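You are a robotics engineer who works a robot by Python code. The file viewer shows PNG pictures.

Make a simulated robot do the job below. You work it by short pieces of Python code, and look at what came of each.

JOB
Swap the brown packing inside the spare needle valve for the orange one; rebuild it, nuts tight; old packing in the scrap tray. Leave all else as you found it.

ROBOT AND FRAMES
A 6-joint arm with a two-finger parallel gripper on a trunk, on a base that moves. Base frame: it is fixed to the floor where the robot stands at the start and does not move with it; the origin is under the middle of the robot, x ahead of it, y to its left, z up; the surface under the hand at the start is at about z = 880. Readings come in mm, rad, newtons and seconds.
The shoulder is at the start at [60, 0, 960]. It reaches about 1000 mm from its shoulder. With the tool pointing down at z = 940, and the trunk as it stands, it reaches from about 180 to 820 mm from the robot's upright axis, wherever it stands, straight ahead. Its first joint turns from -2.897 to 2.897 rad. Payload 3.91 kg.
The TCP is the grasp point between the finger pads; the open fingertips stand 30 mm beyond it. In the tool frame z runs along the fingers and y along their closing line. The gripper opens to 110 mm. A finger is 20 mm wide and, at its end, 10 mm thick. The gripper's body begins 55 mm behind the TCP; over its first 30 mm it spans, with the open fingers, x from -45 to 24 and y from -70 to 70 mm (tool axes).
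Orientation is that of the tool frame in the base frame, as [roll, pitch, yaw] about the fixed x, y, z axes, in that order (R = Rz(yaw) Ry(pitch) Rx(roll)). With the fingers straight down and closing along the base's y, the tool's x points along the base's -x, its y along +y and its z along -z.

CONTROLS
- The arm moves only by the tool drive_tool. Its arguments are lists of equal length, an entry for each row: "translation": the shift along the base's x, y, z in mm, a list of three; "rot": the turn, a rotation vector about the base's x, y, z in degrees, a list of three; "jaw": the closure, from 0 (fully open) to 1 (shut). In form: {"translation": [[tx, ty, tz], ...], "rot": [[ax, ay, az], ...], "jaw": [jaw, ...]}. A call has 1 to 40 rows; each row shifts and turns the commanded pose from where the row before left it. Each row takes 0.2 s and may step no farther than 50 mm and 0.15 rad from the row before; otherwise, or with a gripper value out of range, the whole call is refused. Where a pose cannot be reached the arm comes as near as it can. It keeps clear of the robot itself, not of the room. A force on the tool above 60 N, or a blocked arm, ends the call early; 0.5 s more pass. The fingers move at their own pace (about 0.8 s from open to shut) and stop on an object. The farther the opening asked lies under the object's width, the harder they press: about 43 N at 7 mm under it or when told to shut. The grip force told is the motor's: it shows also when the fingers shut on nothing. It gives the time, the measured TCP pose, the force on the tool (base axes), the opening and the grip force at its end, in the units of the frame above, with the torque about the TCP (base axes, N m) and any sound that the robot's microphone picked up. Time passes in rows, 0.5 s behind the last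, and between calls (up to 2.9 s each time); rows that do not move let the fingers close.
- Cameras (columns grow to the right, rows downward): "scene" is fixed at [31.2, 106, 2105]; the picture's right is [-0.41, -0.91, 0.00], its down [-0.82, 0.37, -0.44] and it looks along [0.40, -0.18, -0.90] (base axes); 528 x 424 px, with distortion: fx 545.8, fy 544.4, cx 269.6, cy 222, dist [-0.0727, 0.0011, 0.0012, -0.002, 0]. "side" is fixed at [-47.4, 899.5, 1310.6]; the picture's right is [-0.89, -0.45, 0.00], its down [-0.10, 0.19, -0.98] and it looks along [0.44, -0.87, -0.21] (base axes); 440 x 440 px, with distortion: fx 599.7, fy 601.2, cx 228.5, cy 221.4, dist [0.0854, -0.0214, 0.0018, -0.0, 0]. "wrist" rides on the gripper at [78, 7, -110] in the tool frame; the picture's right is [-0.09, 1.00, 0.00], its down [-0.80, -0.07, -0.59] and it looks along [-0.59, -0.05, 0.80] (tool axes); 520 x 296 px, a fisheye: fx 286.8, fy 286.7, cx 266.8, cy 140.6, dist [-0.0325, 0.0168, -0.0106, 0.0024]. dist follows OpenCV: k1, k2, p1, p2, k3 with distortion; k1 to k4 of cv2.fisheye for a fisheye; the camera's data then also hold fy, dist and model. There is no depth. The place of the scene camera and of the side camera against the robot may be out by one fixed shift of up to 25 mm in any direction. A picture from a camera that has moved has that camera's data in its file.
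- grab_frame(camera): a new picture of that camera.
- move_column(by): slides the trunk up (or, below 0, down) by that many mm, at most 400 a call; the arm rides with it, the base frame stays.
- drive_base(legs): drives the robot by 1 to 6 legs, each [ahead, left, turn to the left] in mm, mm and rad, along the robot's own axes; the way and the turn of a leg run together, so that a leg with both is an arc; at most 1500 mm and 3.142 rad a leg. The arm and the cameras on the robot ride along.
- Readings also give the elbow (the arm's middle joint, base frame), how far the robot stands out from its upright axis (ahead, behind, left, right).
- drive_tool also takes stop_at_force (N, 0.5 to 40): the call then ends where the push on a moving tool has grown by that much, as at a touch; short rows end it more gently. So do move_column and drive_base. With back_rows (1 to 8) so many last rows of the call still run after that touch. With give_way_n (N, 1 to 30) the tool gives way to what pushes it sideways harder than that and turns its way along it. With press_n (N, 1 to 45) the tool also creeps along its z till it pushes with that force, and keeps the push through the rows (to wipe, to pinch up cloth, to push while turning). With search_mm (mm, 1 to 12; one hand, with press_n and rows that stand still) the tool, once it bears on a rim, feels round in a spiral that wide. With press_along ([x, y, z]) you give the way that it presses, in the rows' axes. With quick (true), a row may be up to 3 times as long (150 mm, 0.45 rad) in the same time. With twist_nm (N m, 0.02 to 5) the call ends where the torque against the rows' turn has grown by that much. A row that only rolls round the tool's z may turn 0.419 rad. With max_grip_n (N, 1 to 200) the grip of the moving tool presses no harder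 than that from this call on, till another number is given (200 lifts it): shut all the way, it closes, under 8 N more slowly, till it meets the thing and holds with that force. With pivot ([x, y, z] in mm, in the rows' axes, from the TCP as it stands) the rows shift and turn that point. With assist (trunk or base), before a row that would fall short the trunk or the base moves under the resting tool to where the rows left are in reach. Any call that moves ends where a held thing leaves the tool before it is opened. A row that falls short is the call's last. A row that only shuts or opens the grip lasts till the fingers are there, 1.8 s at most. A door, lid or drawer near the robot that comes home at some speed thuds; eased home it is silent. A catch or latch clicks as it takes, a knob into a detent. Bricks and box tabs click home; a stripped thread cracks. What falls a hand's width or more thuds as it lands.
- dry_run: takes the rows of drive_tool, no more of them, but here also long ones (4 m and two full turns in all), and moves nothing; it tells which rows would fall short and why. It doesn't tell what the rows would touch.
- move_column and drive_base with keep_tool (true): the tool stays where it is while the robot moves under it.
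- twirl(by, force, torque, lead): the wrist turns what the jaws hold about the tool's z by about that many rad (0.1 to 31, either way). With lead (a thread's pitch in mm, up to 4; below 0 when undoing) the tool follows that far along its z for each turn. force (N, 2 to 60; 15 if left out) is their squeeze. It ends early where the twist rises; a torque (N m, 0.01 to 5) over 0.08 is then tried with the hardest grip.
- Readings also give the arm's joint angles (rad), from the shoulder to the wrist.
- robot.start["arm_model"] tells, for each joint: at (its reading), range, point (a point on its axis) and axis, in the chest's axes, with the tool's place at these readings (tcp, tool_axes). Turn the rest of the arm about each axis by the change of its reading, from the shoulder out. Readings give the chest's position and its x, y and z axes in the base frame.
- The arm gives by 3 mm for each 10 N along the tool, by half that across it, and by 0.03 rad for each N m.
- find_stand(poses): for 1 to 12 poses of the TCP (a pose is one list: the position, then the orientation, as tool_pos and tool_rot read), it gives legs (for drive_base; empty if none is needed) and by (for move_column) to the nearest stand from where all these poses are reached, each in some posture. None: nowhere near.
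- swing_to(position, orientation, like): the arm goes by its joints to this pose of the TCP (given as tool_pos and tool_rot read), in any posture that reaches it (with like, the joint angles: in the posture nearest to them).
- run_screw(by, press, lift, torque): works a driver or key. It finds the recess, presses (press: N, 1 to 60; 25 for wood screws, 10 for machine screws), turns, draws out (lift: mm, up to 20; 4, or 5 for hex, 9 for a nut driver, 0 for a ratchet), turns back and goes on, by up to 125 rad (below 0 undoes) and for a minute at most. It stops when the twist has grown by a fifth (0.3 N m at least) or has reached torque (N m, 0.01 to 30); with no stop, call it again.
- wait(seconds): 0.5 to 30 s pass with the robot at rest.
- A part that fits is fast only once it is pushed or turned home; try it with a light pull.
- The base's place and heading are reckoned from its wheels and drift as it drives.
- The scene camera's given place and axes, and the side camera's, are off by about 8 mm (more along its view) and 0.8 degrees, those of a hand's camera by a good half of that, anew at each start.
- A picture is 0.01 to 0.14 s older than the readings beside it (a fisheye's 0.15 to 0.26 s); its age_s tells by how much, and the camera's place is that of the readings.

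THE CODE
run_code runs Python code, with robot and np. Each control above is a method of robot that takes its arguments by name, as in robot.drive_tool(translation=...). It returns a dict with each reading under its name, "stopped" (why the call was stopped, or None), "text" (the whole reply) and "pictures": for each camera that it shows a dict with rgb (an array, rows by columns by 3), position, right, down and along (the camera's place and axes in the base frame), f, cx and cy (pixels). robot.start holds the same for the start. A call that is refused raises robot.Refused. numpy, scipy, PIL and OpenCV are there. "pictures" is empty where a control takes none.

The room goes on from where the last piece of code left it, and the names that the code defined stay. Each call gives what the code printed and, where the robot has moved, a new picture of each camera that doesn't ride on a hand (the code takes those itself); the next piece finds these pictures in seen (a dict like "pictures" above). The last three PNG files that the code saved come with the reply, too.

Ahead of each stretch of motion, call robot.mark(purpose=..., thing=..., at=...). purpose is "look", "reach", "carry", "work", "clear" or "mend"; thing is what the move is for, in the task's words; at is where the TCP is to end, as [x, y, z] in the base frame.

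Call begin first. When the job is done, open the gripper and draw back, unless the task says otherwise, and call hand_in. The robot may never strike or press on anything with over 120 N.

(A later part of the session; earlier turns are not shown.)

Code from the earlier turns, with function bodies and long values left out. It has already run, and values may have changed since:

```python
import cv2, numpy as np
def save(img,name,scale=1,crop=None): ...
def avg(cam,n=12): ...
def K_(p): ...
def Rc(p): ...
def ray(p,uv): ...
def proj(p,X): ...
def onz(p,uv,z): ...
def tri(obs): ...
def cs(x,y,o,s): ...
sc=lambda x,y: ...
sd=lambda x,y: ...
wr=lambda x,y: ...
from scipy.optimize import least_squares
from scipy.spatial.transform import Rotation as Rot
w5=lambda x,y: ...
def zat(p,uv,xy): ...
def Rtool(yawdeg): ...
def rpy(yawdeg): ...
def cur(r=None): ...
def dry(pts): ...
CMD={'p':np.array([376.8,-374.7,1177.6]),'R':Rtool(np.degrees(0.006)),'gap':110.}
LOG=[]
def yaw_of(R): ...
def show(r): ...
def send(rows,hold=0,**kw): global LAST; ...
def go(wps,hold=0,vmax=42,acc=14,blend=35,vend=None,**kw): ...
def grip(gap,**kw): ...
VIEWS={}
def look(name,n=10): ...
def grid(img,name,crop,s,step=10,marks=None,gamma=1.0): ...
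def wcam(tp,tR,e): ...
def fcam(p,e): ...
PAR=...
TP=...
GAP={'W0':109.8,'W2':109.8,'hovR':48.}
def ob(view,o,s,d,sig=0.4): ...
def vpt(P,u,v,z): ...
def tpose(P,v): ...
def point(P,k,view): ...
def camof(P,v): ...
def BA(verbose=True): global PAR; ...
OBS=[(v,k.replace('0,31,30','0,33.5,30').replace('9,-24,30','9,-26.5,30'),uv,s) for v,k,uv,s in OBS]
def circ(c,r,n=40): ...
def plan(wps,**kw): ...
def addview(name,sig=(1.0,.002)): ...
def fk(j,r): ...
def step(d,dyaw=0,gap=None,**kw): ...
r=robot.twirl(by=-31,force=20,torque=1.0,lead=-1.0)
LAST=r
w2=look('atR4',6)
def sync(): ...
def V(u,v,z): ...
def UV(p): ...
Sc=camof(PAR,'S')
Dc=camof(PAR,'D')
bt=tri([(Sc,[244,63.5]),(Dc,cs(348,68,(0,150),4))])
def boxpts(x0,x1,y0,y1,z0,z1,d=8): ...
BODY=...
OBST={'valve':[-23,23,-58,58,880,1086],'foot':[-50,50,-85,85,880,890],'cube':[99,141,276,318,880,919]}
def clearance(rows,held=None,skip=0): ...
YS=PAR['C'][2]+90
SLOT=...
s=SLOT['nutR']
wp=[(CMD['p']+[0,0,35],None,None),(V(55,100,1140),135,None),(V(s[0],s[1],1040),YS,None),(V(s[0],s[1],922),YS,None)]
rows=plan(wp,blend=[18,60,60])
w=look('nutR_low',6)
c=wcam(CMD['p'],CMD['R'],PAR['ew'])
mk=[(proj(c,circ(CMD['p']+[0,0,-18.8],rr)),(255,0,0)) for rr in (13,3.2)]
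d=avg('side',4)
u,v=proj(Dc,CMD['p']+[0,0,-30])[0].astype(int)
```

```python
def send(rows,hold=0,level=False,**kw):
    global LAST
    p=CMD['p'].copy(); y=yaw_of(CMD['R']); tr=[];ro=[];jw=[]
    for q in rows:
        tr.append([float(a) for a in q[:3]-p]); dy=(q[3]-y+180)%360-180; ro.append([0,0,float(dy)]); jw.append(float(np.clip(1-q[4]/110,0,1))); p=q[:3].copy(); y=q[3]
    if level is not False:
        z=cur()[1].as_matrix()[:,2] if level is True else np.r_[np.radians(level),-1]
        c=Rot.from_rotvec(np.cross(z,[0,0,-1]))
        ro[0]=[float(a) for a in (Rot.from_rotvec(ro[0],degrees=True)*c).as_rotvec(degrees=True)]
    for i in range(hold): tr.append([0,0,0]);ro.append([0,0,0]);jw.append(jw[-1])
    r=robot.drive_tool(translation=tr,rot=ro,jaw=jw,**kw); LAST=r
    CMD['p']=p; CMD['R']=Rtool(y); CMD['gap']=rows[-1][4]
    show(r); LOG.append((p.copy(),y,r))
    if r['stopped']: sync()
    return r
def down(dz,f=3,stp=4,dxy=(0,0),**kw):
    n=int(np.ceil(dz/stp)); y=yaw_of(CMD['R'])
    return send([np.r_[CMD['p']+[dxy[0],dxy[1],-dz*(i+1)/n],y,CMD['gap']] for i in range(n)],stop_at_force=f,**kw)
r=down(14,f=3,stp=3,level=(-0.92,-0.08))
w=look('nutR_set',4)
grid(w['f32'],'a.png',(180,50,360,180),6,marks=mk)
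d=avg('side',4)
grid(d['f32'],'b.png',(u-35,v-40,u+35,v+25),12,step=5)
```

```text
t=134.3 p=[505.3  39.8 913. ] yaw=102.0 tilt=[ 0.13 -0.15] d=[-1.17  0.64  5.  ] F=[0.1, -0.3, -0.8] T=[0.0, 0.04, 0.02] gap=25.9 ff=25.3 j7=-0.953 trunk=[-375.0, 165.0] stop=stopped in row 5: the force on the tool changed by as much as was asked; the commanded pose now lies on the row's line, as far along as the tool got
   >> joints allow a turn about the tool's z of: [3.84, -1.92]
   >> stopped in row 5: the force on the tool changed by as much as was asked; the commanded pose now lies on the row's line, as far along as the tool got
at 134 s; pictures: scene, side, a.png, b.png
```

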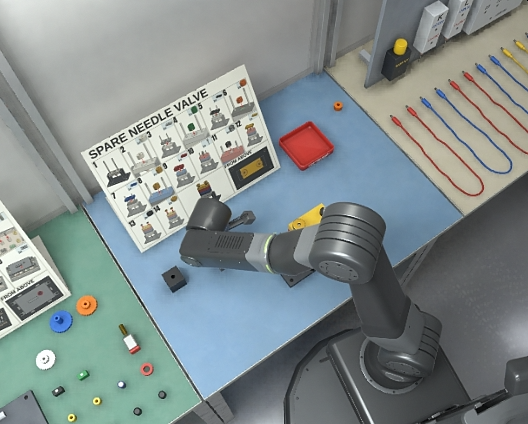

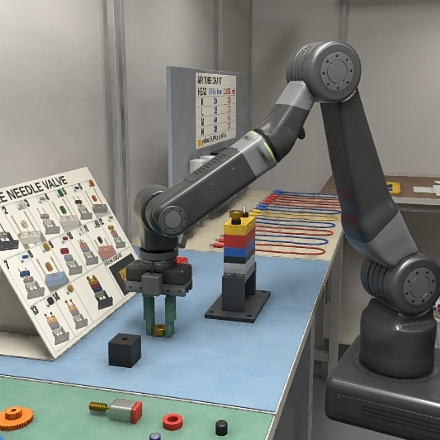

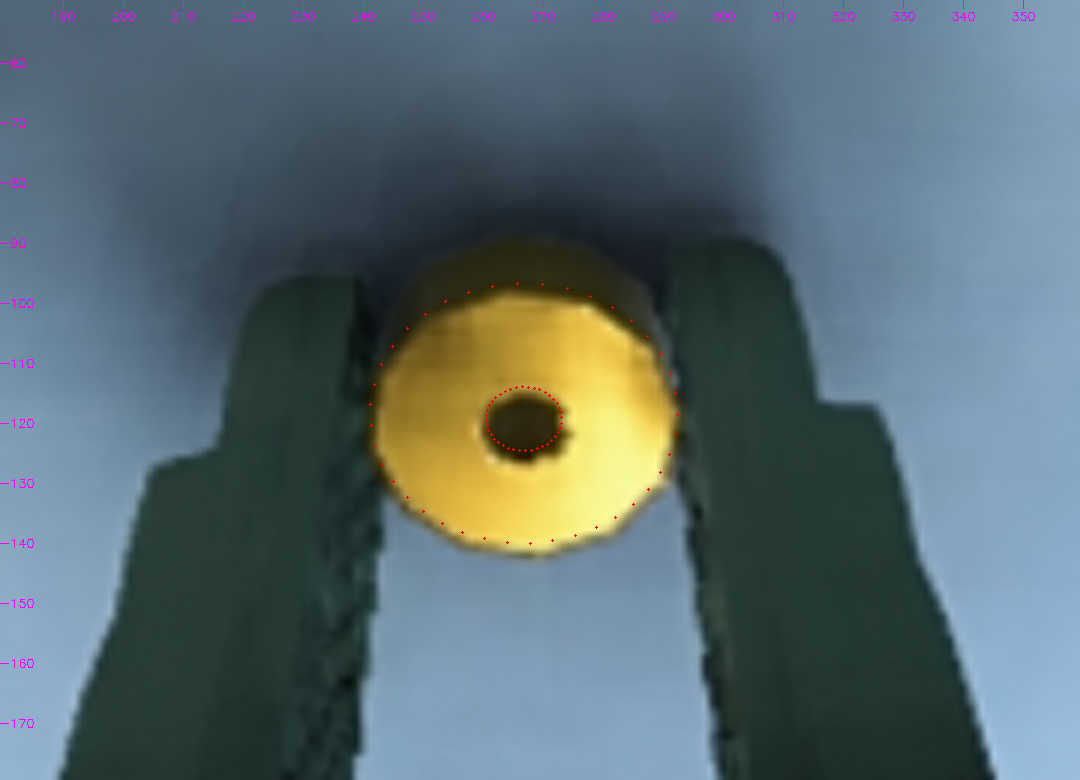

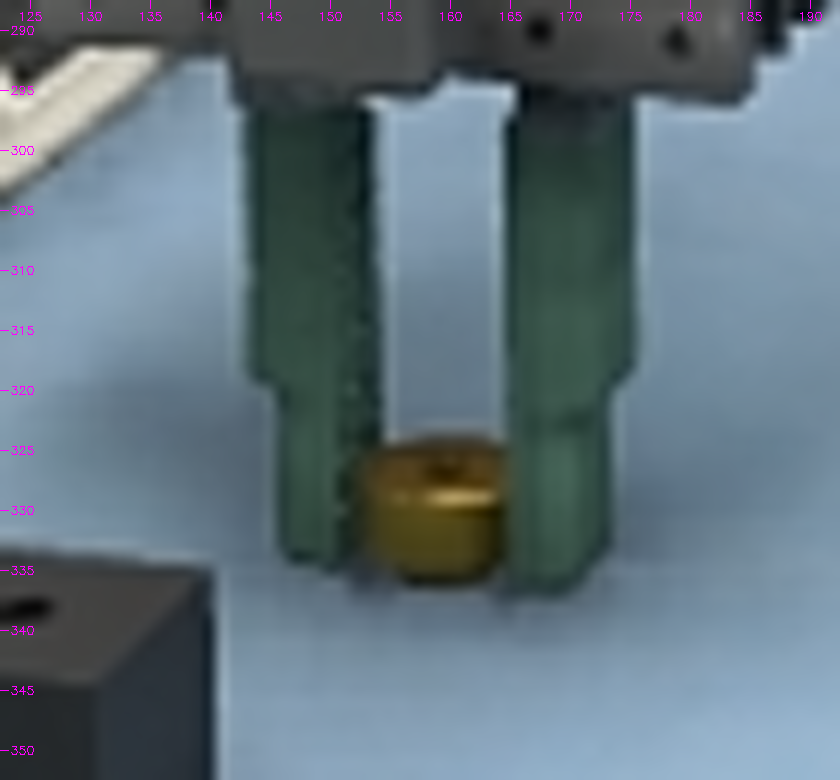

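```python
SET={}
SET['nutR']=(np.array([505.8,39.6,913.0]),YS)
CMD['p']=np.array([506.2,39.6,913.0]); CMD['R']=Rtool(YS)
def down(dz,f=3,stp=3,dxy=(0,0),**kw):
    n=int(np.ceil(dz/stp)); y=yaw_of(CMD['R']); p0=CMD['p']+[dxy[0],dxy[1],0]
    r=send([np.r_[p0+[0,0,-dz*(i+1)/n],y,CMD['gap']] for i in range(n)],stop_at_force=f,**kw)
    if r['stopped']: CMD['p']=np.r_[p0[:2],r['tool_pos'][2]]; CMD['R']=Rtool(y)
    return r
robot.mark(purpose='clear',thing='right nut',at=list(CMD['p']+[0,0,40]))
grip(38)
NL=point(PAR,'nL',0); NL[2]=1103.3
wp=[(V(105,185,1040),YS,None),(V(45,105,1150),55,None),(NL+[0,0,50],11.8,None),(NL,11.8,None)]
rows=plan(wp,blend=[60,50,25]); clearance(rows)
robot.mark(purpose='reach',thing='left nut of the valve',at=list(NL))
go(wp,blend=[60,50,25],hold=2)
w=look('atL',6)
c=wcam(CMD['p'],CMD['R'],PAR['ew'])
mk=[(proj(c,circ(CMD['p']+[0,0,-18.2],rr)),(255,0,0)) for rr in (13,3.2)]
grid(w['f32'],'a.png',(110,40,350,180),6,marks=mk)
```

```text
t=135.1 p=[505.5  40.  913.2] yaw=102.0 tilt=[ 0.13 -0.15] d=[-0.7  0.4  0.2] F=[0.0, -0.5, -0.6] T=[0.0, 0.02, 0.0] gap=38.3 ff=0.1 j7=-0.953 trunk=[-375.0, 165.0] stop=None
   >> mean force: [0.16, -0.21, -0.32]
   >> joints allow a turn about the tool's z of: [3.84, -1.92]
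  clr ('fing', 'valve') [126, 126, 125, 123, 116, 107, 98, 87, 75, 60, 50, 43, 37, 35, 35, 36, 36, 14, 0, 0]
rows 20
t=140.2 p=[ 434.7 -130.7 1102.8] yaw=11.8 tilt=[0.16 0.07] d=[-0.02 -0.18 -0.5 ] F=[0.3, 0.7, -0.2] T=[-0.02, 0.0, 0.03] gap=38.3 ff=0.1 j7=0.414 trunk=[-375.0, 165.0] stop=None
   >> mean force: [-0.01, -0.12, 0.16]
   >> joints allow a turn about the tool's z of: [2.443, -3.316]
at 140 s; pictures: scene, side, a.png
```

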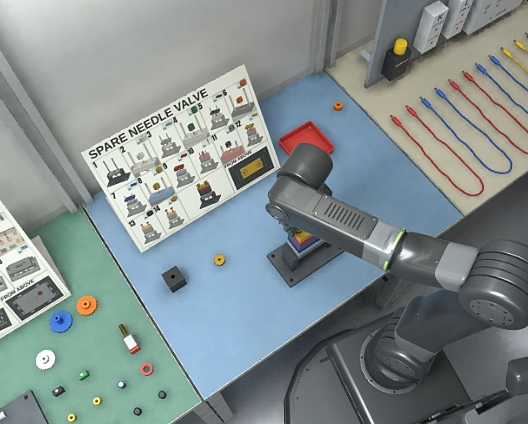

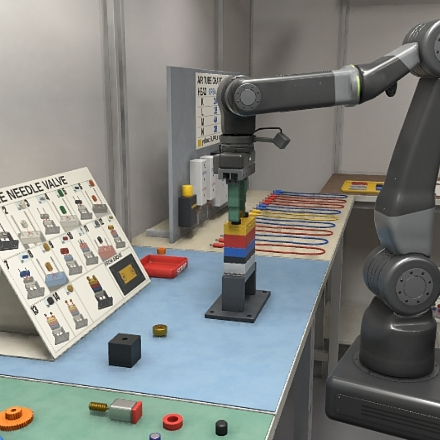

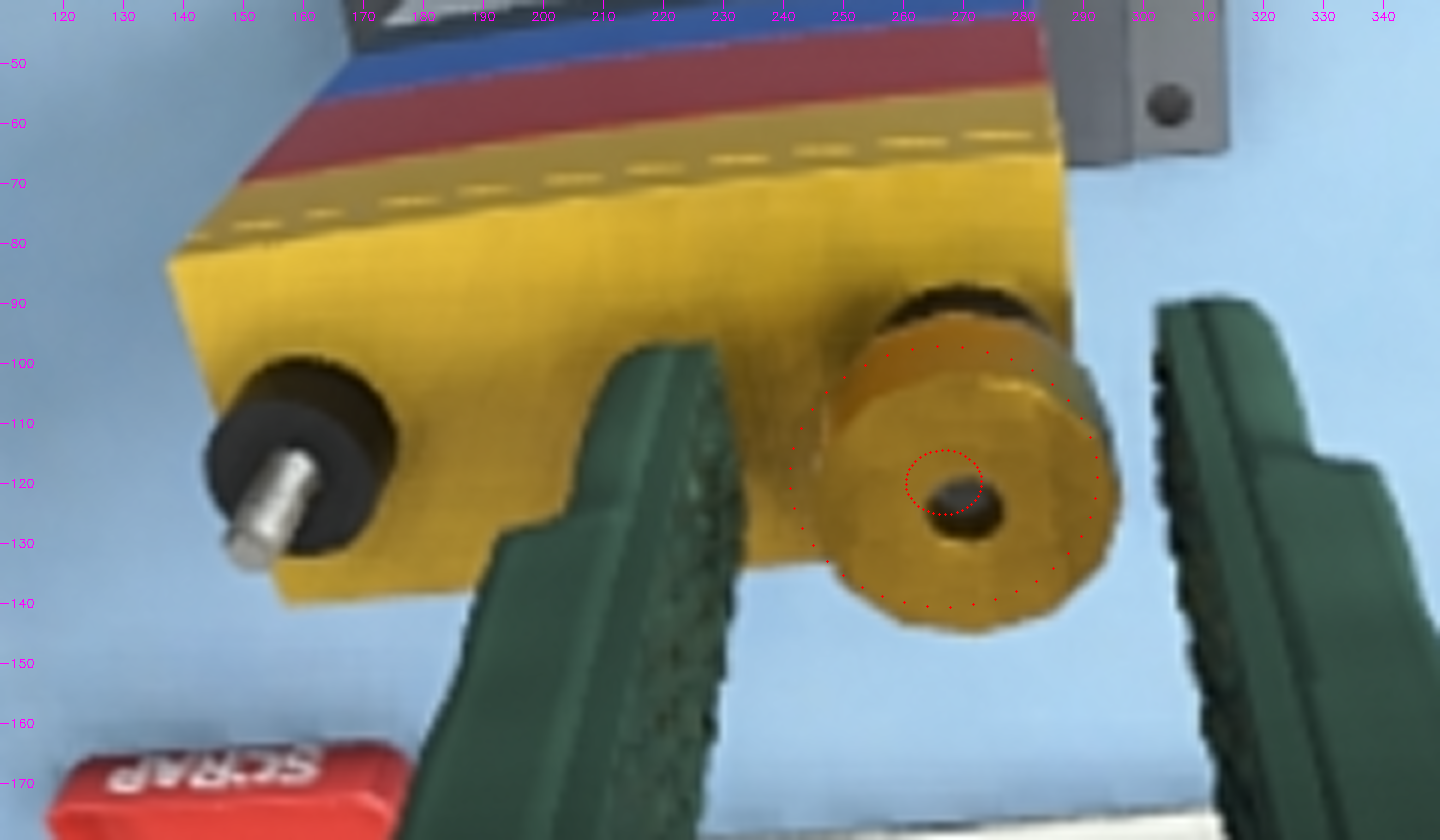

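```python
addview('atL',(2.0,.003))
OBS=[o for o in OBS if not(o[0]=='atR3' and o[1]=='sR')]
ob('atL',(110,40),6,{'nL':(965,509),'c1NR':(165,262),'c1FR':(285,605),'c1NL':(1063,153),'hFL':(1169,104),'c2NR':(241,181),'c2NL':(1049,85),'c3NR':(314,103),'sR':(252,548)})
BA()
v='atL';tp,tR=tpose(PAR,v); print(v,'est',tp,'meas',VIEWS[v]['meas'][0],'cam',VIEWS[v]['position']-VIEWS[v]['meas'][1].apply([78,7,-110]),'tilt',np.degrees(tR.as_matrix()[:2,2]),'nut rel',point(PAR,'nL',0)-tp)
for v in ('hovR','atR','atR2','atR3','atR4','atL'):
    q,R=fk(VIEWS[v]['j'],None); q=Rot.from_euler('z',0.006).apply(q)+[77.8,-262.1,960]; tp,tR=tpose(PAR,v)
    print(v,'est-meas',tp-VIEWS[v]['meas'][0],'est-fk',tp-q,'est-cam',tp-(VIEWS[v]['position']-VIEWS[v]['meas'][1].apply([78,7,-110])))
print(LAST['text'])
```

```text
C [ 441.64 -163.36   11.8 ] +- [0.47 0.53 0.14]
dim [33.56 21.51 44.16 37.5  72.18] +- [0.17 0.13 0.19 0.23 0.34]
z [1085.22 1060.52 1040.48 1015.32  996.81  983.85  889.55] +- [0.69 0.76 0.82 0.92 1.01 1.06 1.44]
ew [-0.85 -0.03  5.41 -0.04  0.06  0.17] +- [0.32 0.34 0.35 0.09 0.11 0.12]
es [-15.03   3.94  -1.48   0.48   0.41   0.72] +- [4.26 4.42 4.78 0.17 0.16 0.21]
ed [-15.06  -2.44   8.02  -0.02   0.44   0.09] +- [4.94 5.74 4.46 0.18 0.16 0.2 ]
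cube [498.01 151.71 918.64] +- [1.33 1.77 1.65]
org [ 802.37 -427.43  894.3 ] +- [3.15 2.96 2.9 ]
fw [9.39] +- [0.11]
t_W0 [ 0.89  0.95 -1.44  0.09 -0.02 -0.01] +- [0.83 0.73 0.81 0.14 0.15 0.17]
t_W2 [ 0.08  1.2   0.27  0.13 -0.04  0.05] +- [0.56 0.82 0.58 0.12 0.1  0.1 ]
t_hovR [ 0.34 -1.    0.05 -0.04  0.06 -0.04] +- [0.44 0.51 0.5  0.1  0.1  0.1 ]
t_atR [-0.15  0.07  1.4   0.02  0.01 -0.02] +- [0.52 0.52 0.73 0.11 0.11 0.11]
zs [1081.73] +- [0.81]
t_atR2 [-0.43 -0.44 -0.51 -0.12 -0.02 -0.04] +- [0.48 0.5  0.59 0.13 0.1  0.11]
t_atR3 [ 0.02 -0.36 -0.37  0.1   0.58 -0.02] +- [0.53 0.54 0.63 0.18 0.19 0.18]
t_atR4 [-0.03  0.72 -0.71  0.09 -0.01  0.09] +- [0.68 0.54 0.66 0.13 0.13 0.17]
t_atL [-1.6  -2.06 -0.68 -0.07 -0.15  0.03] +- [0.54 0.59 0.61 0.13 0.15 0.12]
  big D c1NL [-0.63 -0.49]
  big atR f+- [ 0.83 -0.13]
  big atR f++ [-0.89 -0.17]
  big atR3 c1NR [0.09 1.16]
  big atR4 nL [0.23 1.11]
  big atR4 c1FL [ 0.18 -1.21]
atL est [ 433.11 -132.66 1102.37] meas [ 434.7 -130.7 1102.8] cam [ 434.09 -130.82 1103.03] tilt [ 0.15 -0.07] nut rel [  1.67   2.15 -17.14]
hovR est-meas [ 0.24 -0.5  -0.05] est-fk [ 0.23 -1.29 -1.03] est-cam [-0.82 -0.85 -3.37]
atR est-meas [-0.95  0.22  1.25] est-fk [ 0.56 -1.09  0.54] est-cam [-0.2  -0.01  0.1 ]
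atR2 est-meas [-0.83 -0.24 -0.96] est-fk [-0.18 -1.26 -0.96] est-cam [-0.32 -1.16 -1.62]
atR3 est-meas [-0.33 -0.61 -0.27] est-fk [ 0.02 -1.25 -0.3 ] est-cam [-1.18 -0.56 -1.32]
atR4 est-meas [-0.03  0.72 -0.71] est-fk [ 1.21 -1.59 -1.2 ] est-cam [ 0.84 -0.8  -0.77]
atL est-meas [-1.59 -1.96 -0.43] est-fk [-0.88 -2.51 -0.56] est-cam [-0.98 -1.84 -0.66]
t: 140.2
tool_pos: [434.7, -130.7, 1102.8]
tool_rot: [3.141, 0.003, -2.935]
contact_force: [0.3, 0.7, -0.2]
mean force: [-0.01, -0.12, 0.16]
torque: [-0.02, 0.0, 0.03]
finger_gap: 38.3
finger_force: 0.1
joint angles: [-0.614, 0.03, 0.0, 1.635, -0.003, 1.473, 0.414]
elbow: [108.7, -286.2, 1390.9]
joints allow a turn about the tool's z of: [2.443, -3.316]
trunk travel left (down, up): [-375.0, 165.0]
robot x, y, heading: [78.9, -263.1, 0.01]
stands out: [406.0, 280.0, 280.0, 280.0]
chest position: [78.5, -263.1, 959.8]
chest axes: [[1.0, 0.0059, 0.0], [-0.0059, 1.0, -0.0003], [0.0, 0.0003, 1.0]]
at 140 s; pictures: none, as the robot has not moved
```

```python
step([1.67,2.15,0.8],gap=34,hold=2)
w=look('atL2',6)
c=wcam(CMD['p'],CMD['R'],PAR['ew'])
mk=[(proj(c,circ(CMD['p']+[0,0,-18.0],rr)),(255,0,0)) for rr in (13,3.2)]
grid(w['f32'],'a.png',(110,40,350,180),6,marks=mk)
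```

```text
t=140.9 p=[ 434.7 -127.7 1101.6] yaw=11.8 tilt=[0.16 0.07] d=[-1.69  0.67 -2.5 ] F=[0.0, 0.6, 0.9] T=[0.02, 0.01, 0.0] gap=33.9 ff=0.1 j7=0.421 trunk=[-375.0, 165.0] stop=None
   >> mean force: [-0.31, -0.28, -0.16]
   >> joints allow a turn about the tool's z of: [2.443, -3.316]
at 141 s; pictures: scene, side, a.png
```

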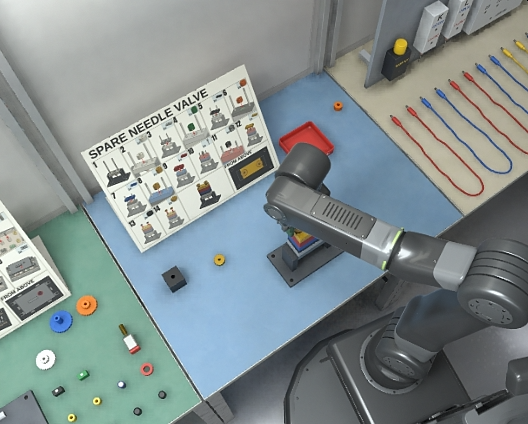

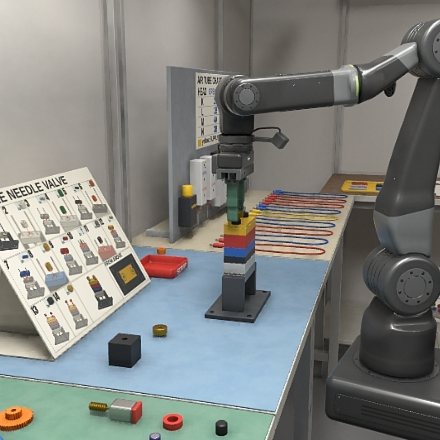

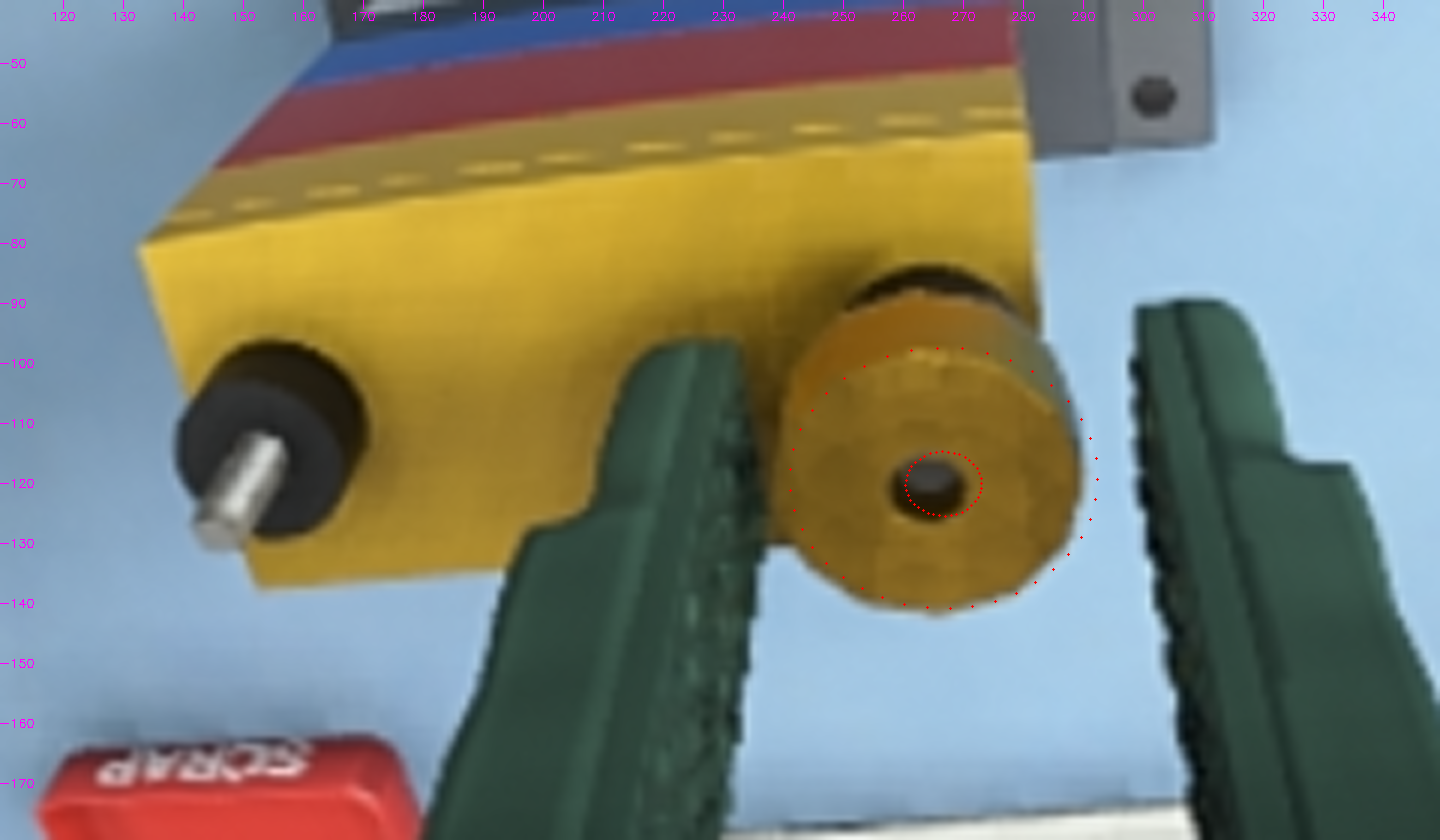

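```python
from scipy.ndimage import map_coordinates, gaussian_filter
def seg(a,b,n=12,m=.1):
    t=np.linspace(m,1-m,n)[:,None]; a=np.array(a,float);b=np.array(b,float); return a+(b-a)*t, np.tile((b-a)/np.linalg.norm(b-a),(n,1))
def arc(c,r,a0=0,a1=360,n=24):
    a=np.radians(np.linspace(a0,a1,n,endpoint=(a1-a0)<360)); return np.array(c)+np.c_[r*np.cos(a),r*np.sin(a),0*a], np.c_[-np.sin(a),np.cos(a),0*a]
def edges(img,cam,X,T,rng=3.5,thr=6):
    p=proj(cam,X); t=proj(cam,X+T*.3)-p; t/=np.linalg.norm(t,axis=1,keepdims=True); nrm=np.c_[-t[:,1],t[:,0]]
    s=np.arange(-rng-1,rng+1.01,.25); prof=0
    for o in (-1,0,1):
        q=p[:,None]+nrm[:,None]*s[None,:,None]+o*t[:,None]
        prof=prof+np.stack([map_coordinates(img[...,k],[q[...,1],q[...,0]],order=3,mode='nearest',prefilter=False) for k in range(3)],-1)/3
    g=np.linalg.norm(prof[:,4:]-prof[:,:-4],axis=-1); ss=s[2:-2]; i=np.clip(g.argmax(1),1,len(ss)-2); k=np.arange(len(p))
    a,b,c=g[k,i-1],g[k,i],g[k,i+1]; off=ss[i]+.25*np.clip(.5*(a-c)/(a-2*b+c-1e-9),-1,1)
    ok=(b>thr)&(np.abs(off)<rng)&(p[:,0]>3)&(p[:,0]<img.shape[1]-4)&(p[:,1]>3)&(p[:,1]<img.shape[0]-4)
    return p+nrm*off[:,None],nrm,ok
def fingermask(gap):
    c=wcam(np.zeros(3),Rot.identity(),PAR['ew']); m=np.zeros((296,520),np.uint8)
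    for sg in (1,-1):
        for (y0,y1,z0,z1) in ((gap/2-.5,gap/2+11,0,31),(gap/2-.5,gap/2+18,-55,6)):
            P=proj(c,boxpts(-11,11,sg*y0,sg*y1,z0,z1,100) ); cv2.fillConvexPoly(m,cv2.convexHull(P.astype(np.int32)),1)
    m[178:]=1; return cv2.dilate(m,np.ones((5,5),np.uint8))
def vis(cam,X,gap):
    p=np.round(proj(cam,X)).astype(int); m=fingermask(gap); return m[np.clip(p[:,1],0,295),np.clip(p[:,0],0,519)]==0
def fitpose(name,model,p0=None,R0=None,sig=(3,.002),draw=None,rngs=(5,3,1.8),occl=None):
    w=VIEWS[name]; p0=np.array(w['cmd'][0] if p0 is None else p0,float); R0=R0 or w['meas'][1]
    X=np.vstack([m[0] for m in model]);T=np.vstack([m[1] for m in model]); x=np.zeros(6)
    cam=lambda x:wcam(p0+x[:3],Rot.from_rotvec(x[3:])*R0,PAR['ew'])
    for rg in rngs:
        q,nr,ok=edges(w['f32'],cam(x),X,T,rg); ok&=vis(cam(x),X,w['gap'])
        if occl is not None: ok&=~occl(proj(cam(x),X))
        f=least_squares(lambda x:np.r_[((proj(cam(x),X[ok])-q[ok])*nr[ok]).sum(1)/.35,x[:3]/sig[0],x[3:]/sig[1]],x,loss='cauchy',x_scale=[1,1,1,.003,.003,.003]); x=f.x
    e=f.fun[:ok.sum()]*.35; sd=np.sqrt(np.diag(np.linalg.inv(f.jac.T@f.jac)))
    w['est']=(p0+x[:3],Rot.from_rotvec(x[3:])*R0); w['cam']=cam(x)
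    print(name,'est',w['est'][0],'uv',UV(w['est'][0]),'+-',sd[:3],'est-cmd',w['est'][0]-w['cmd'][0],'yaw %.2f'%yaw_of(w['est'][1]),'tilt',np.degrees(w['est'][1].as_matrix()[:2,2]),'n',ok.sum(),'mad %.2f'%np.median(np.abs(e)))
    if draw: grid(w['f32'],draw[0],draw[1],draw[2],marks=[(proj(cam(x),X[ok]),(255,0,0)),(proj(cam(x),X[~ok]),(0,0,255))])
    return w['est']
def stack_near():
    d=PAR['dim'];z=PAR['z'];M=[]
    for k in (1,2,3,4): M.append(seg(V(-d[1],-d[2],z[k]),V(-d[1],d[2],z[k]),20))
    for sv in (1,-1):
        M.append(seg(V(-d[1],sv*d[2],z[1]),V(0,sv*d[2],z[1]),8)); M.append(seg(V(-d[1],sv*d[2],z[1]),V(-d[1],sv*d[2],z[4]),14))
    return M
mR=stack_near()+[arc(point(PAR,'nL',0),12.8),arc(point(PAR,'nL',0),3.2,n=12)]
for v in ('hovR','atR','atR2','atR3'): fitpose(v,mR,p0=tpose(PAR,v)[0])
for v in ('atL','atL2'): fitpose(v,mR,p0=tpose(PAR,'atL')[0]+(0 if v=='atL' else np.array([1.3,3,.3])),draw=('a.png',(110,20,350,180),6))
for v in ('atR','atR2','atR3','atL','atL2'): print(VIEWS[v]['j'])
print(point(PAR,'nL',0)-VIEWS['atL2']['est'][0])
```

```text
hovR est [ 446.96 -198.02 1144.13] uv [  -1.89  -35.01 1144.13] +- [0.22 0.27 0.24] est-cmd [ 0.96 -1.02 -0.87] yaw 10.65 tilt [-0.38 -0.15] n 146 mad 0.14
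atR est [ 448.99 -194.84 1104.8 ] uv [   0.76  -32.31 1104.8 ] +- [0.11 0.14 0.15] est-cmd [0.69 0.16 1.3 ] yaw 10.58 tilt [-0.47 -0.31] n 160 mad 0.12
atR2 est [ 448.11 -196.48 1101.54] uv [  -0.45  -33.74 1101.54] +- [0.11 0.14 0.15] est-cmd [ 0.41 -0.28 -0.96] yaw 10.60 tilt [-0.53 -0.31] n 159 mad 0.14
atR3 est [ 448.63 -195.81 1104.02] uv [   0.21  -33.19 1104.02] +- [0.12 0.14 0.15] est-cmd [ 0.93  0.39 -1.48] yaw 12.42 tilt [-0.82 -0.22] n 160 mad 0.14
atL est [ 433.93 -132.35 1100.98] uv [  -1.21   31.93 1100.98] +- [0.16 0.11 0.25] est-cmd [-0.78 -1.83 -2.32] yaw 11.65 tilt [-0.18 -0.43] n 159 mad 0.19
atL2 est [ 435.31 -129.11 1101.53] uv [   0.8    34.82 1101.53] +- [0.17 0.11 0.24] est-cmd [-1.08 -0.75 -2.57] yaw 11.72 tilt [-0.2  -0.38] n 155 mad 0.17
[-0.414, 0.017, 0.0, 1.642, -0.002, 1.484, 0.234]
[-0.41, 0.016, 0.0, 1.646, -0.002, 1.482, 0.232]
[-0.408, 0.019, 0.0, 1.637, 0.003, 1.494, 0.197]
[-0.614, 0.03, 0.0, 1.635, -0.003, 1.473, 0.414]
[-0.621, 0.035, 0.0, 1.628, -0.003, 1.475, 0.421]
[ -0.53  -1.4  -16.31]
at 141 s; pictures: a.png
```

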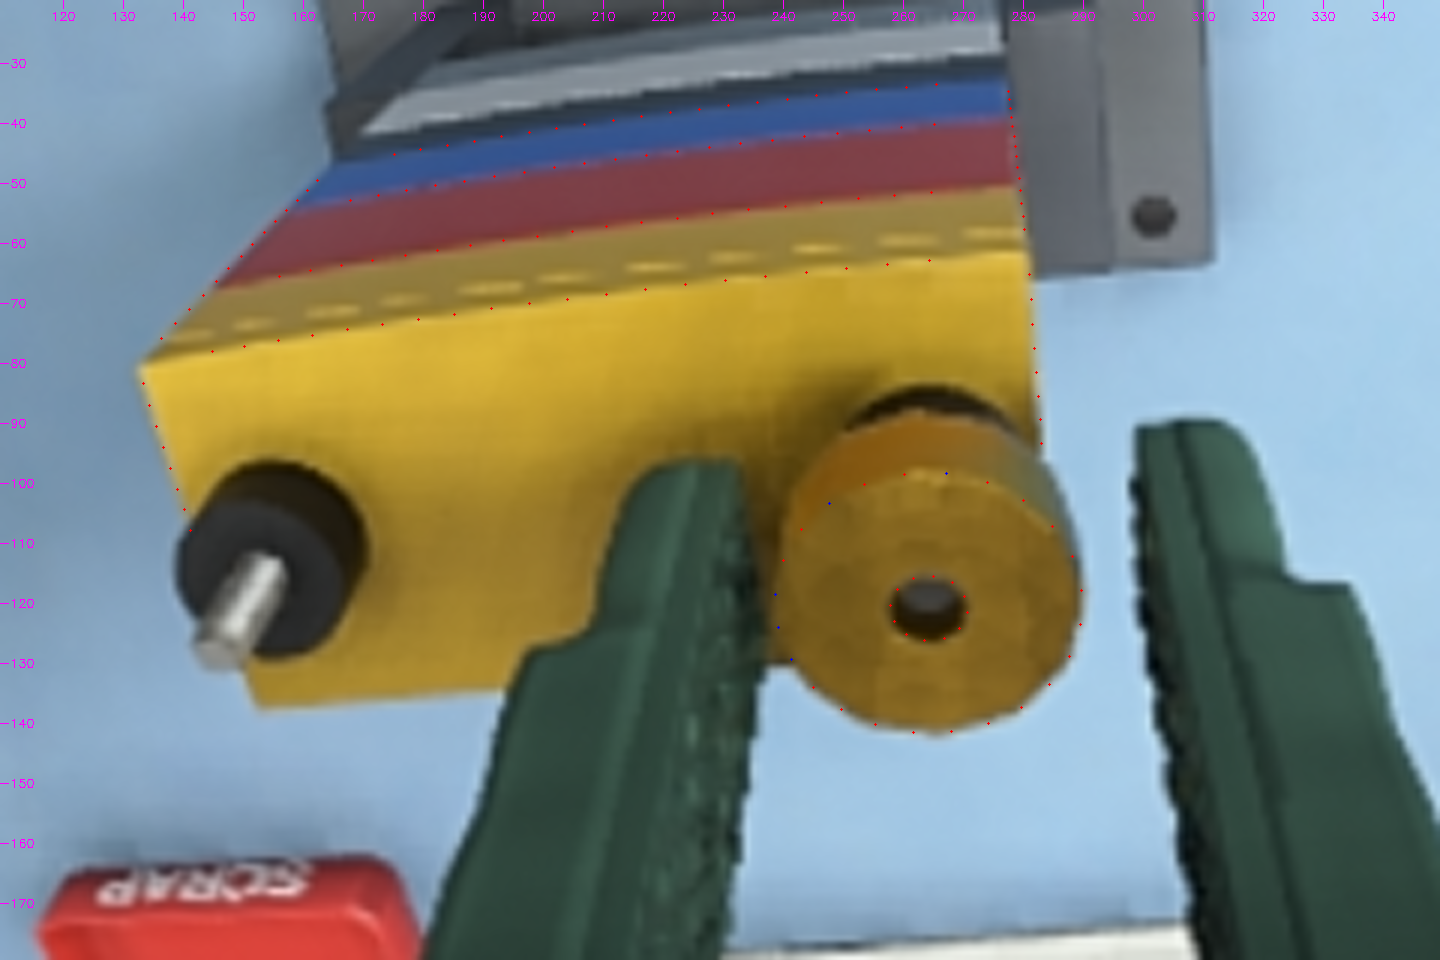

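```python
def fkw(r):
    q,R=fk(r['joint angles'],None); A=np.array(r['chest axes']).T
    return A@q+np.array(r['chest position']), Rot.from_matrix(A)*R
for p,y,r in LOG:
    q,R=fkw(r); print('cmd',p,'fk-cmd',q-p,'meas-cmd',np.array(r['tool_pos'])-p,'chest',r['chest position'],r['chest axes'][0][1:],r['chest axes'][1][2],'tilt',np.degrees(R.as_matrix()[:2,2]),'%.2f'%(yaw_of(R)-y))
for v in ('hovR','atR','atR2','atL','atL2'):
    r=[r for p,y,r in LOG if r['joint angles']==VIEWS[v]['j']][0]
    print(v,'est-fk',VIEWS[v]['est'][0]-fkw(r)[0],'est-cmd',VIEWS[v]['est'][0]-VIEWS[v]['cmd'][0])
```

```text
cmd [ 446. -197. 1145.] fk-cmd [ 0.12 -0.02  1.08] meas-cmd [ 0.1 -0.8  0.1] chest [77.8, -262.1, 960.0] [0.0059, 0.0] -0.0001 tilt [-0.18 -0.24] -0.21
cmd [ 448.3 -195.  1103.5] fk-cmd [0.22 0.99 0.96] meas-cmd [ 1.6 -0.3  0.3] chest [77.9, -262.1, 960.0] [0.0059, -0.0001] -0.0001 tilt [-0.03 -0.18] -0.14
cmd [ 447.7 -196.2 1102.5] fk-cmd [0.28 0.59 0.86] meas-cmd [ 0.8 -0.4  0.9] chest [77.9, -262.1, 960.0] [0.0059, -0.0001] -0.0001 tilt [-0.08 -0.2 ] -0.25
cmd [506.47  39.16 922.  ] fk-cmd [ 0.05  1.32 -0.67] meas-cmd [0.73 1.14 0.9 ] chest [78.5, -262.0, 959.4] [0.0059, -0.0006] -0.0011 tilt [-0.88 -0.12] 0.16
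cmd [506.47  39.16 908.  ] fk-cmd [-1.34  0.83  3.33] meas-cmd [-1.17  0.64  5.  ] chest [78.5, -261.9, 959.3] [0.0059, -0.0007] -0.0011 tilt [ 0.14 -0.13] 0.19
cmd [506.2  39.6 913. ] fk-cmd [-0.65  0.21 -1.8 ] meas-cmd [-0.7  0.4  0.2] chest [78.5, -262.0, 959.4] [0.0059, -0.0006] -0.0011 tilt [ 0.09 -0.32] 0.25
cmd [ 434.72 -130.52 1103.3 ] fk-cmd [-0.01 -0.63 -0.62] meas-cmd [-0.02 -0.18 -0.5 ] chest [78.5, -263.1, 959.8] [0.0059, 0.0] -0.0003 tilt [ 0.27 -0.07] 0.01
cmd [ 436.39 -128.37 1104.1 ] fk-cmd [-0.63  0.75 -0.53] meas-cmd [-1.69  0.67 -2.5 ] chest [78.6, -263.0, 959.8] [0.0059, 0.0] -0.0003 tilt [ 0.27 -0.07] 0.01
hovR est-fk [ 0.83 -1.   -1.95] est-cmd [ 0.96 -1.02 -0.87]
atR est-fk [ 0.48 -0.83  0.34] est-cmd [0.69 0.16 1.3 ]
atR2 est-fk [ 0.13 -0.87 -1.82] est-cmd [ 0.41 -0.28 -0.96]
atL est-fk [-0.77 -1.2  -1.71] est-cmd [-0.78 -1.83 -2.32]
atL2 est-fk [-0.45 -1.5  -2.04] est-cmd [-1.08 -0.75 -2.57]
at 141 s; pictures: none, as the robot has not moved
```

```python
step([-0.2,-0.5,1.7],hold=1)
w=look('atL3',6); fitpose('atL3',mR,p0=VIEWS['atL2']['est'][0]+[-.3,-1,1.7]); off=point(PAR,'nL',0)-w['est'][0]; print(off)
if np.linalg.norm(off[:2])<1.5:
    robot.mark(purpose='work',thing='left nut of the valve',at=list(CMD['p']+[0,0,9]))
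    r=robot.twirl(by=-31,force=20,torque=1.0,lead=-1.0); LAST=r; show(r)
    w2=look('atL4',6)
    c=wcam(CMD['p'],CMD['R'],PAR['ew'])
    mk=[(proj(c,circ(CMD['p']+[0,0,-18.8],rr)),(255,0,0)) for rr in (13,3.2)]
    grid(w2['f32'],'b.png',(130,10,420,200),5,marks=mk)
```

```text
t=141.6 p=[ 436.2 -128.6 1104.3] yaw=11.8 tilt=[0.16 0.07] d=[ 0.01  0.27 -1.5 ] F=[-0.2, 0.1, 0.8] T=[0.07, -0.02, 0.01] gap=33.9 ff=0.1 j7=0.421 trunk=[-375.0, 165.0] stop=None
   >> joints allow a turn about the tool's z of: [2.443, -3.316]
atL3 est [ 434.8  -129.79 1102.38] uv [   0.17   34.26 1102.38] +- [0.15 0.1  0.23] est-cmd [-1.39 -0.92 -3.42] yaw 11.76 tilt [-0.18 -0.38] n 155 mad 0.16
[ -0.02  -0.72 -17.16]
t=202.8 p=[ 435.  -129.6 1106. ] yaw=-177.8 tilt=[0.74 0.18] d=[-1.19 -0.73  0.2 ] F=[0.0, -0.8, -0.3] T=[0.02, 0.0, -0.01] gap=40.8 ff=0.0 j7=-2.555 trunk=[-375.0, 165.0] stop=None
   >> mean force: [0.0, -0.18, 0.01]
   >> fingers rolled: -15.533
   >> strokes: 6
at 203 s; pictures: scene, side, b.png
```

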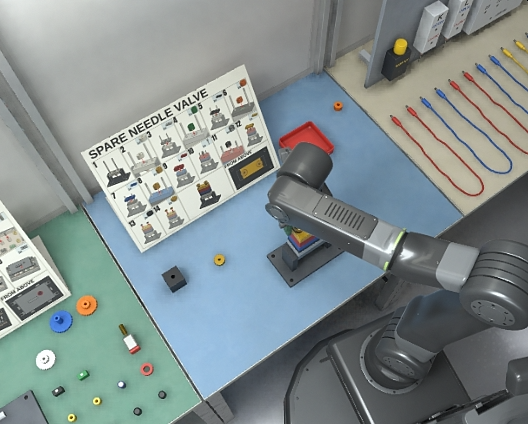

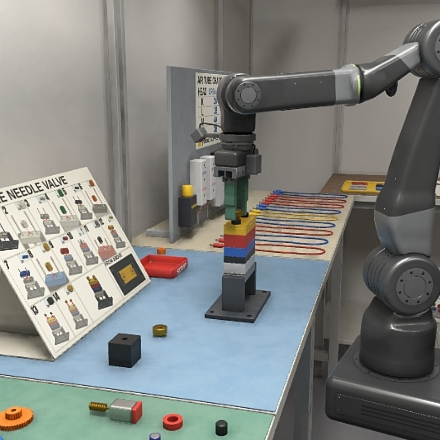

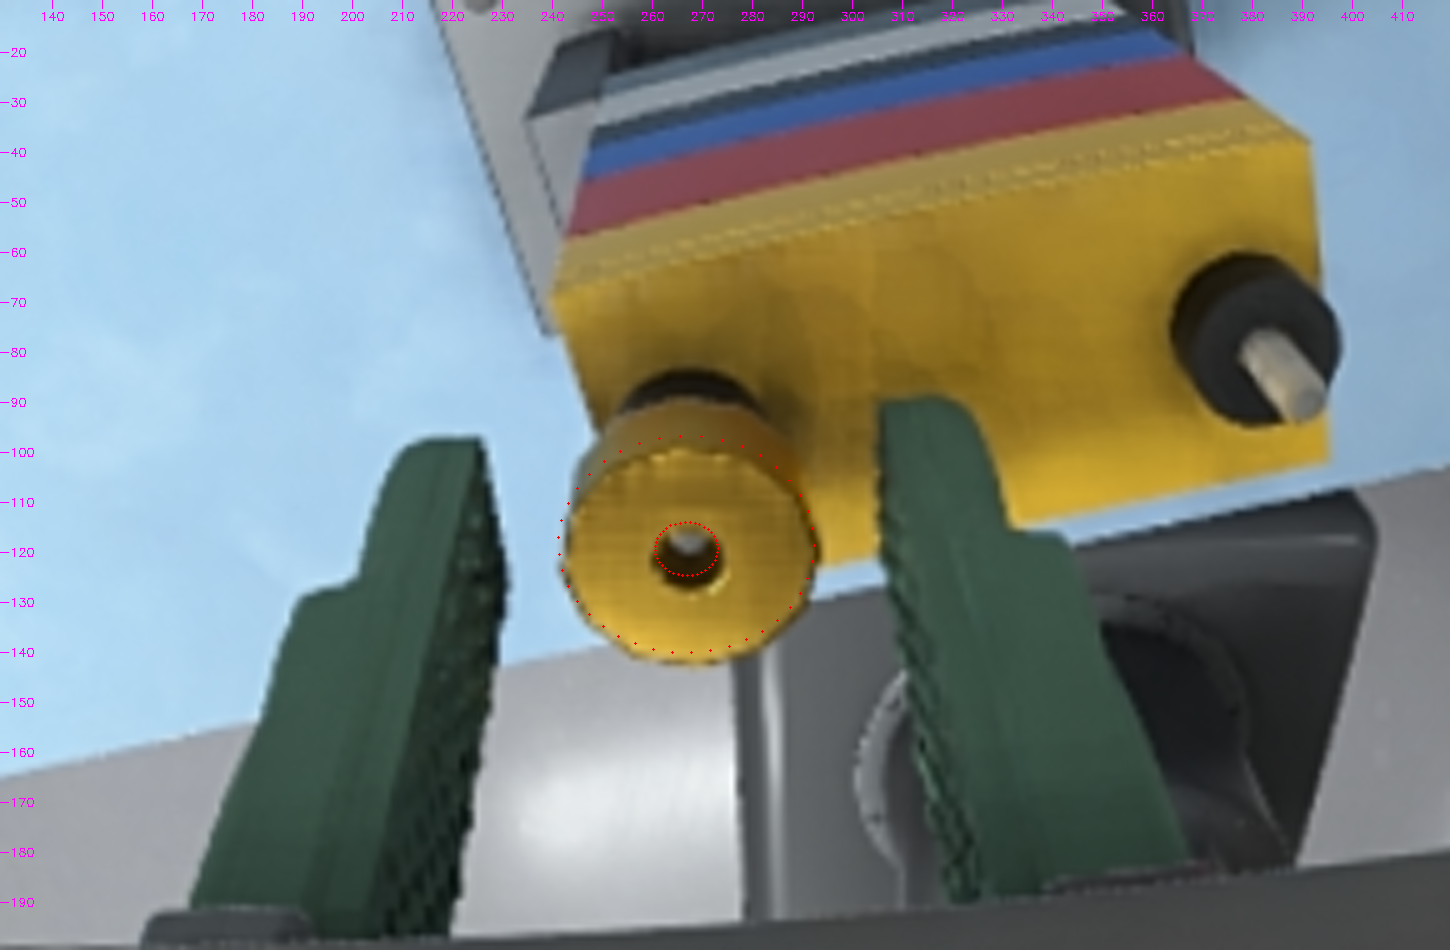

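```python
D2=avg('side',4)
r=robot.twirl(by=-31,force=20,torque=1.0,lead=-1.0); LAST=r; show(r)
w2=look('atL5',6)
grid(w2['f32'],'b.png',(130,10,420,200),5,marks=mk)
grid(avg('side',4)['f32'],'c.png',(215,180,275,255),12,step=5)
```

```text
t=256.6 p=[ 435.1 -129.9 1112.8] yaw=-177.6 tilt=[0.55 0.57] d=[-1.09 -1.03  7.  ] F=[-0.1, -0.3, -0.3] T=[0.02, -0.01, -0.01] gap=26.1 ff=20.4 j7=-2.562 trunk=[-375.0, 165.0] stop=it has come off its thread and is still held
   >> fingers rolled: -12.566
   >> strokes: 5
   >> stopped: it has come off its thread and is still held
at 257 s; pictures: scene, side, b.png, c.png
```

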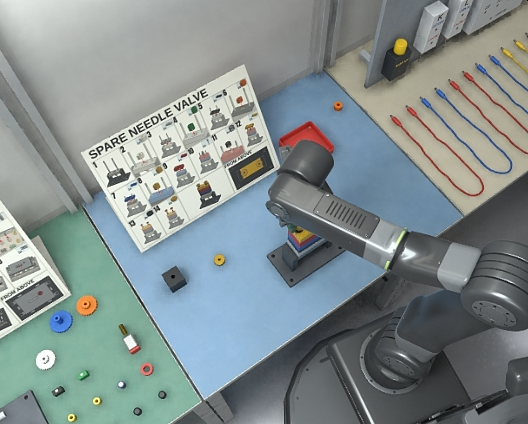

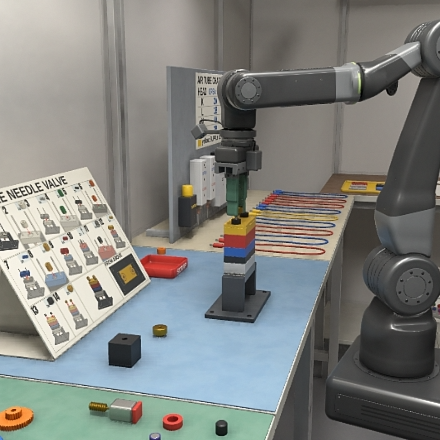

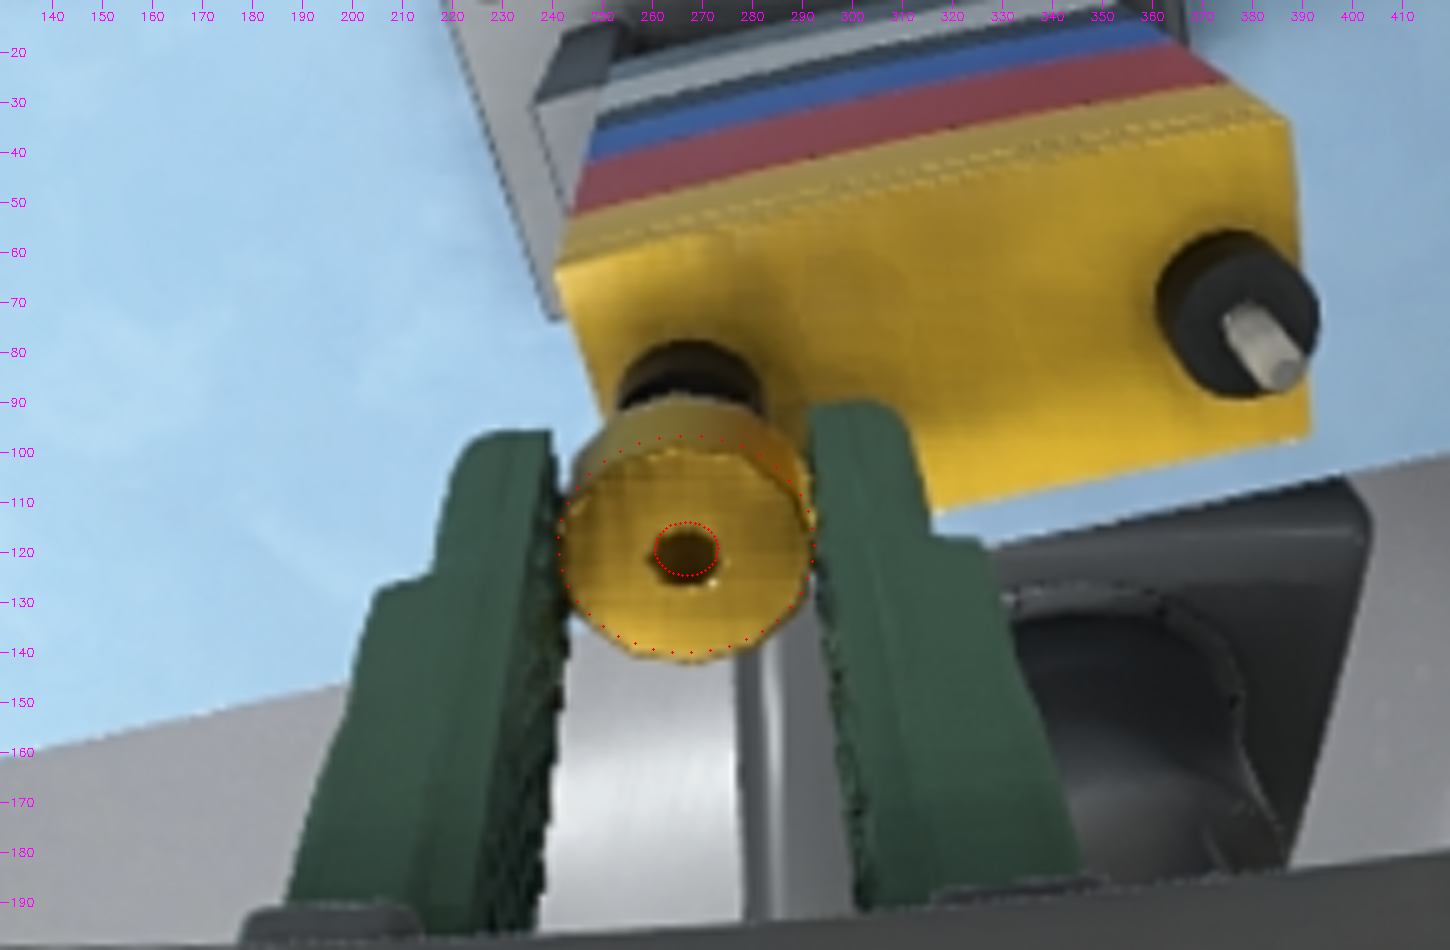

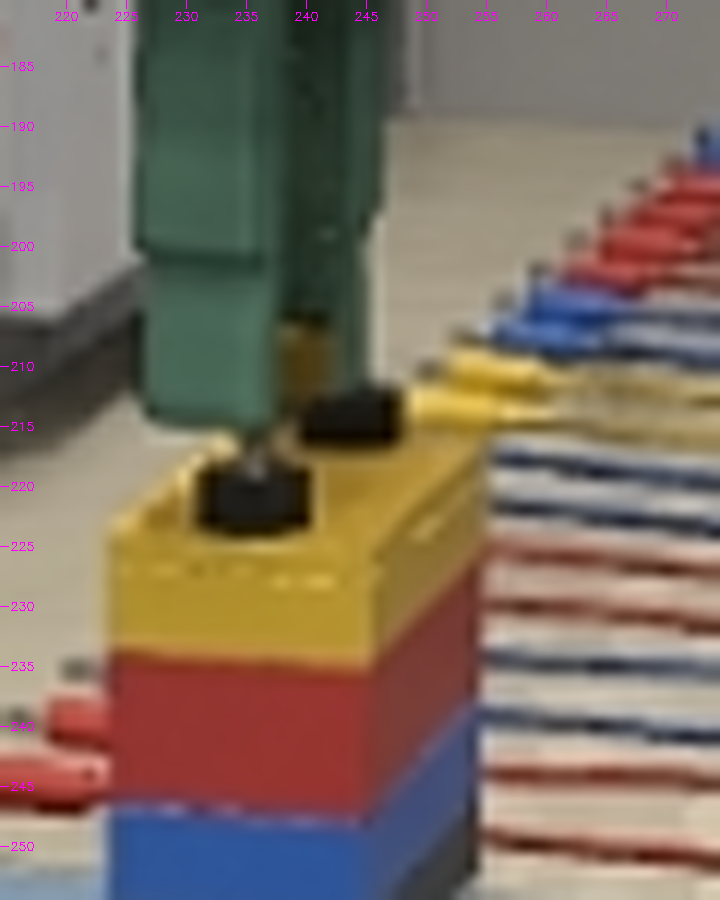

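```python
def yaw_of(R):
    x=R.as_matrix()[:,0]; return (np.degrees(np.arctan2(-x[1],-x[0]))+110)%360-110
sync(); CMD['gap']=0.; print(yaw_of(CMD['R']))
s=SLOT['nutL']
wp=[(CMD['p']+[0,0,30],None,None),(V(85,120,1135),135,None),(V(s[0],s[1],1020),YS,None),(V(s[0],s[1],920),YS,None)]
rows=plan(wp,blend=[15,60,60]); clearance(rows)
robot.mark(purpose='carry',thing='left nut',at=list(V(s[0],s[1],913)))
go(wp,blend=[15,60,60],level=True,max_grip_n=25)
r=down(12,f=3)
w=look('nutL_set',4)
grid(w['f32'],'a.png',(150,30,400,180),5,marks=mk)
```

```text
182.40642273954938
  clr ('fing', 'valve') [6, 25, 25, 24, 23, 26, 37, 51, 64, 78, 89, 104, 121, 138, 152, 159, 160, 160, 160]
rows 19
t=261.5 p=[560.3  49.6 920.4] yaw=102.0 tilt=[-0.04 -0.24] d=[-0.13 -0.85  0.4 ] F=[0.3, -0.5, 0.0] T=[0.04, -0.01, 0.01] gap=26.1 ff=25.0 j7=-1.021 trunk=[-375.0, 165.0] stop=None
   >> joints allow a turn about the tool's z of: [4.014, -1.92]
t=263.0 p=[561.2  50.9 911.4] yaw=102.0 tilt=[-0.04 -0.24] d=[0.77 0.45 3.4 ] F=[0.9, 0.1, 0.5] T=[-0.01, 0.0, 0.03] gap=26.1 ff=25.2 j7=-1.019 trunk=[-375.0, 165.0] stop=stopped in row 4: the force on the tool changed by as much as was asked; the commanded pose now lies on the row's line, as far along as the tool got
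   >> joints allow a turn about the tool's z of: [4.014, -1.92]
   >> stopped in row 4: the force on the tool changed by as much as was asked; the commanded pose now lies on the row's line, as far along as the tool got
at 263 s; pictures: scene, side, a.png
```

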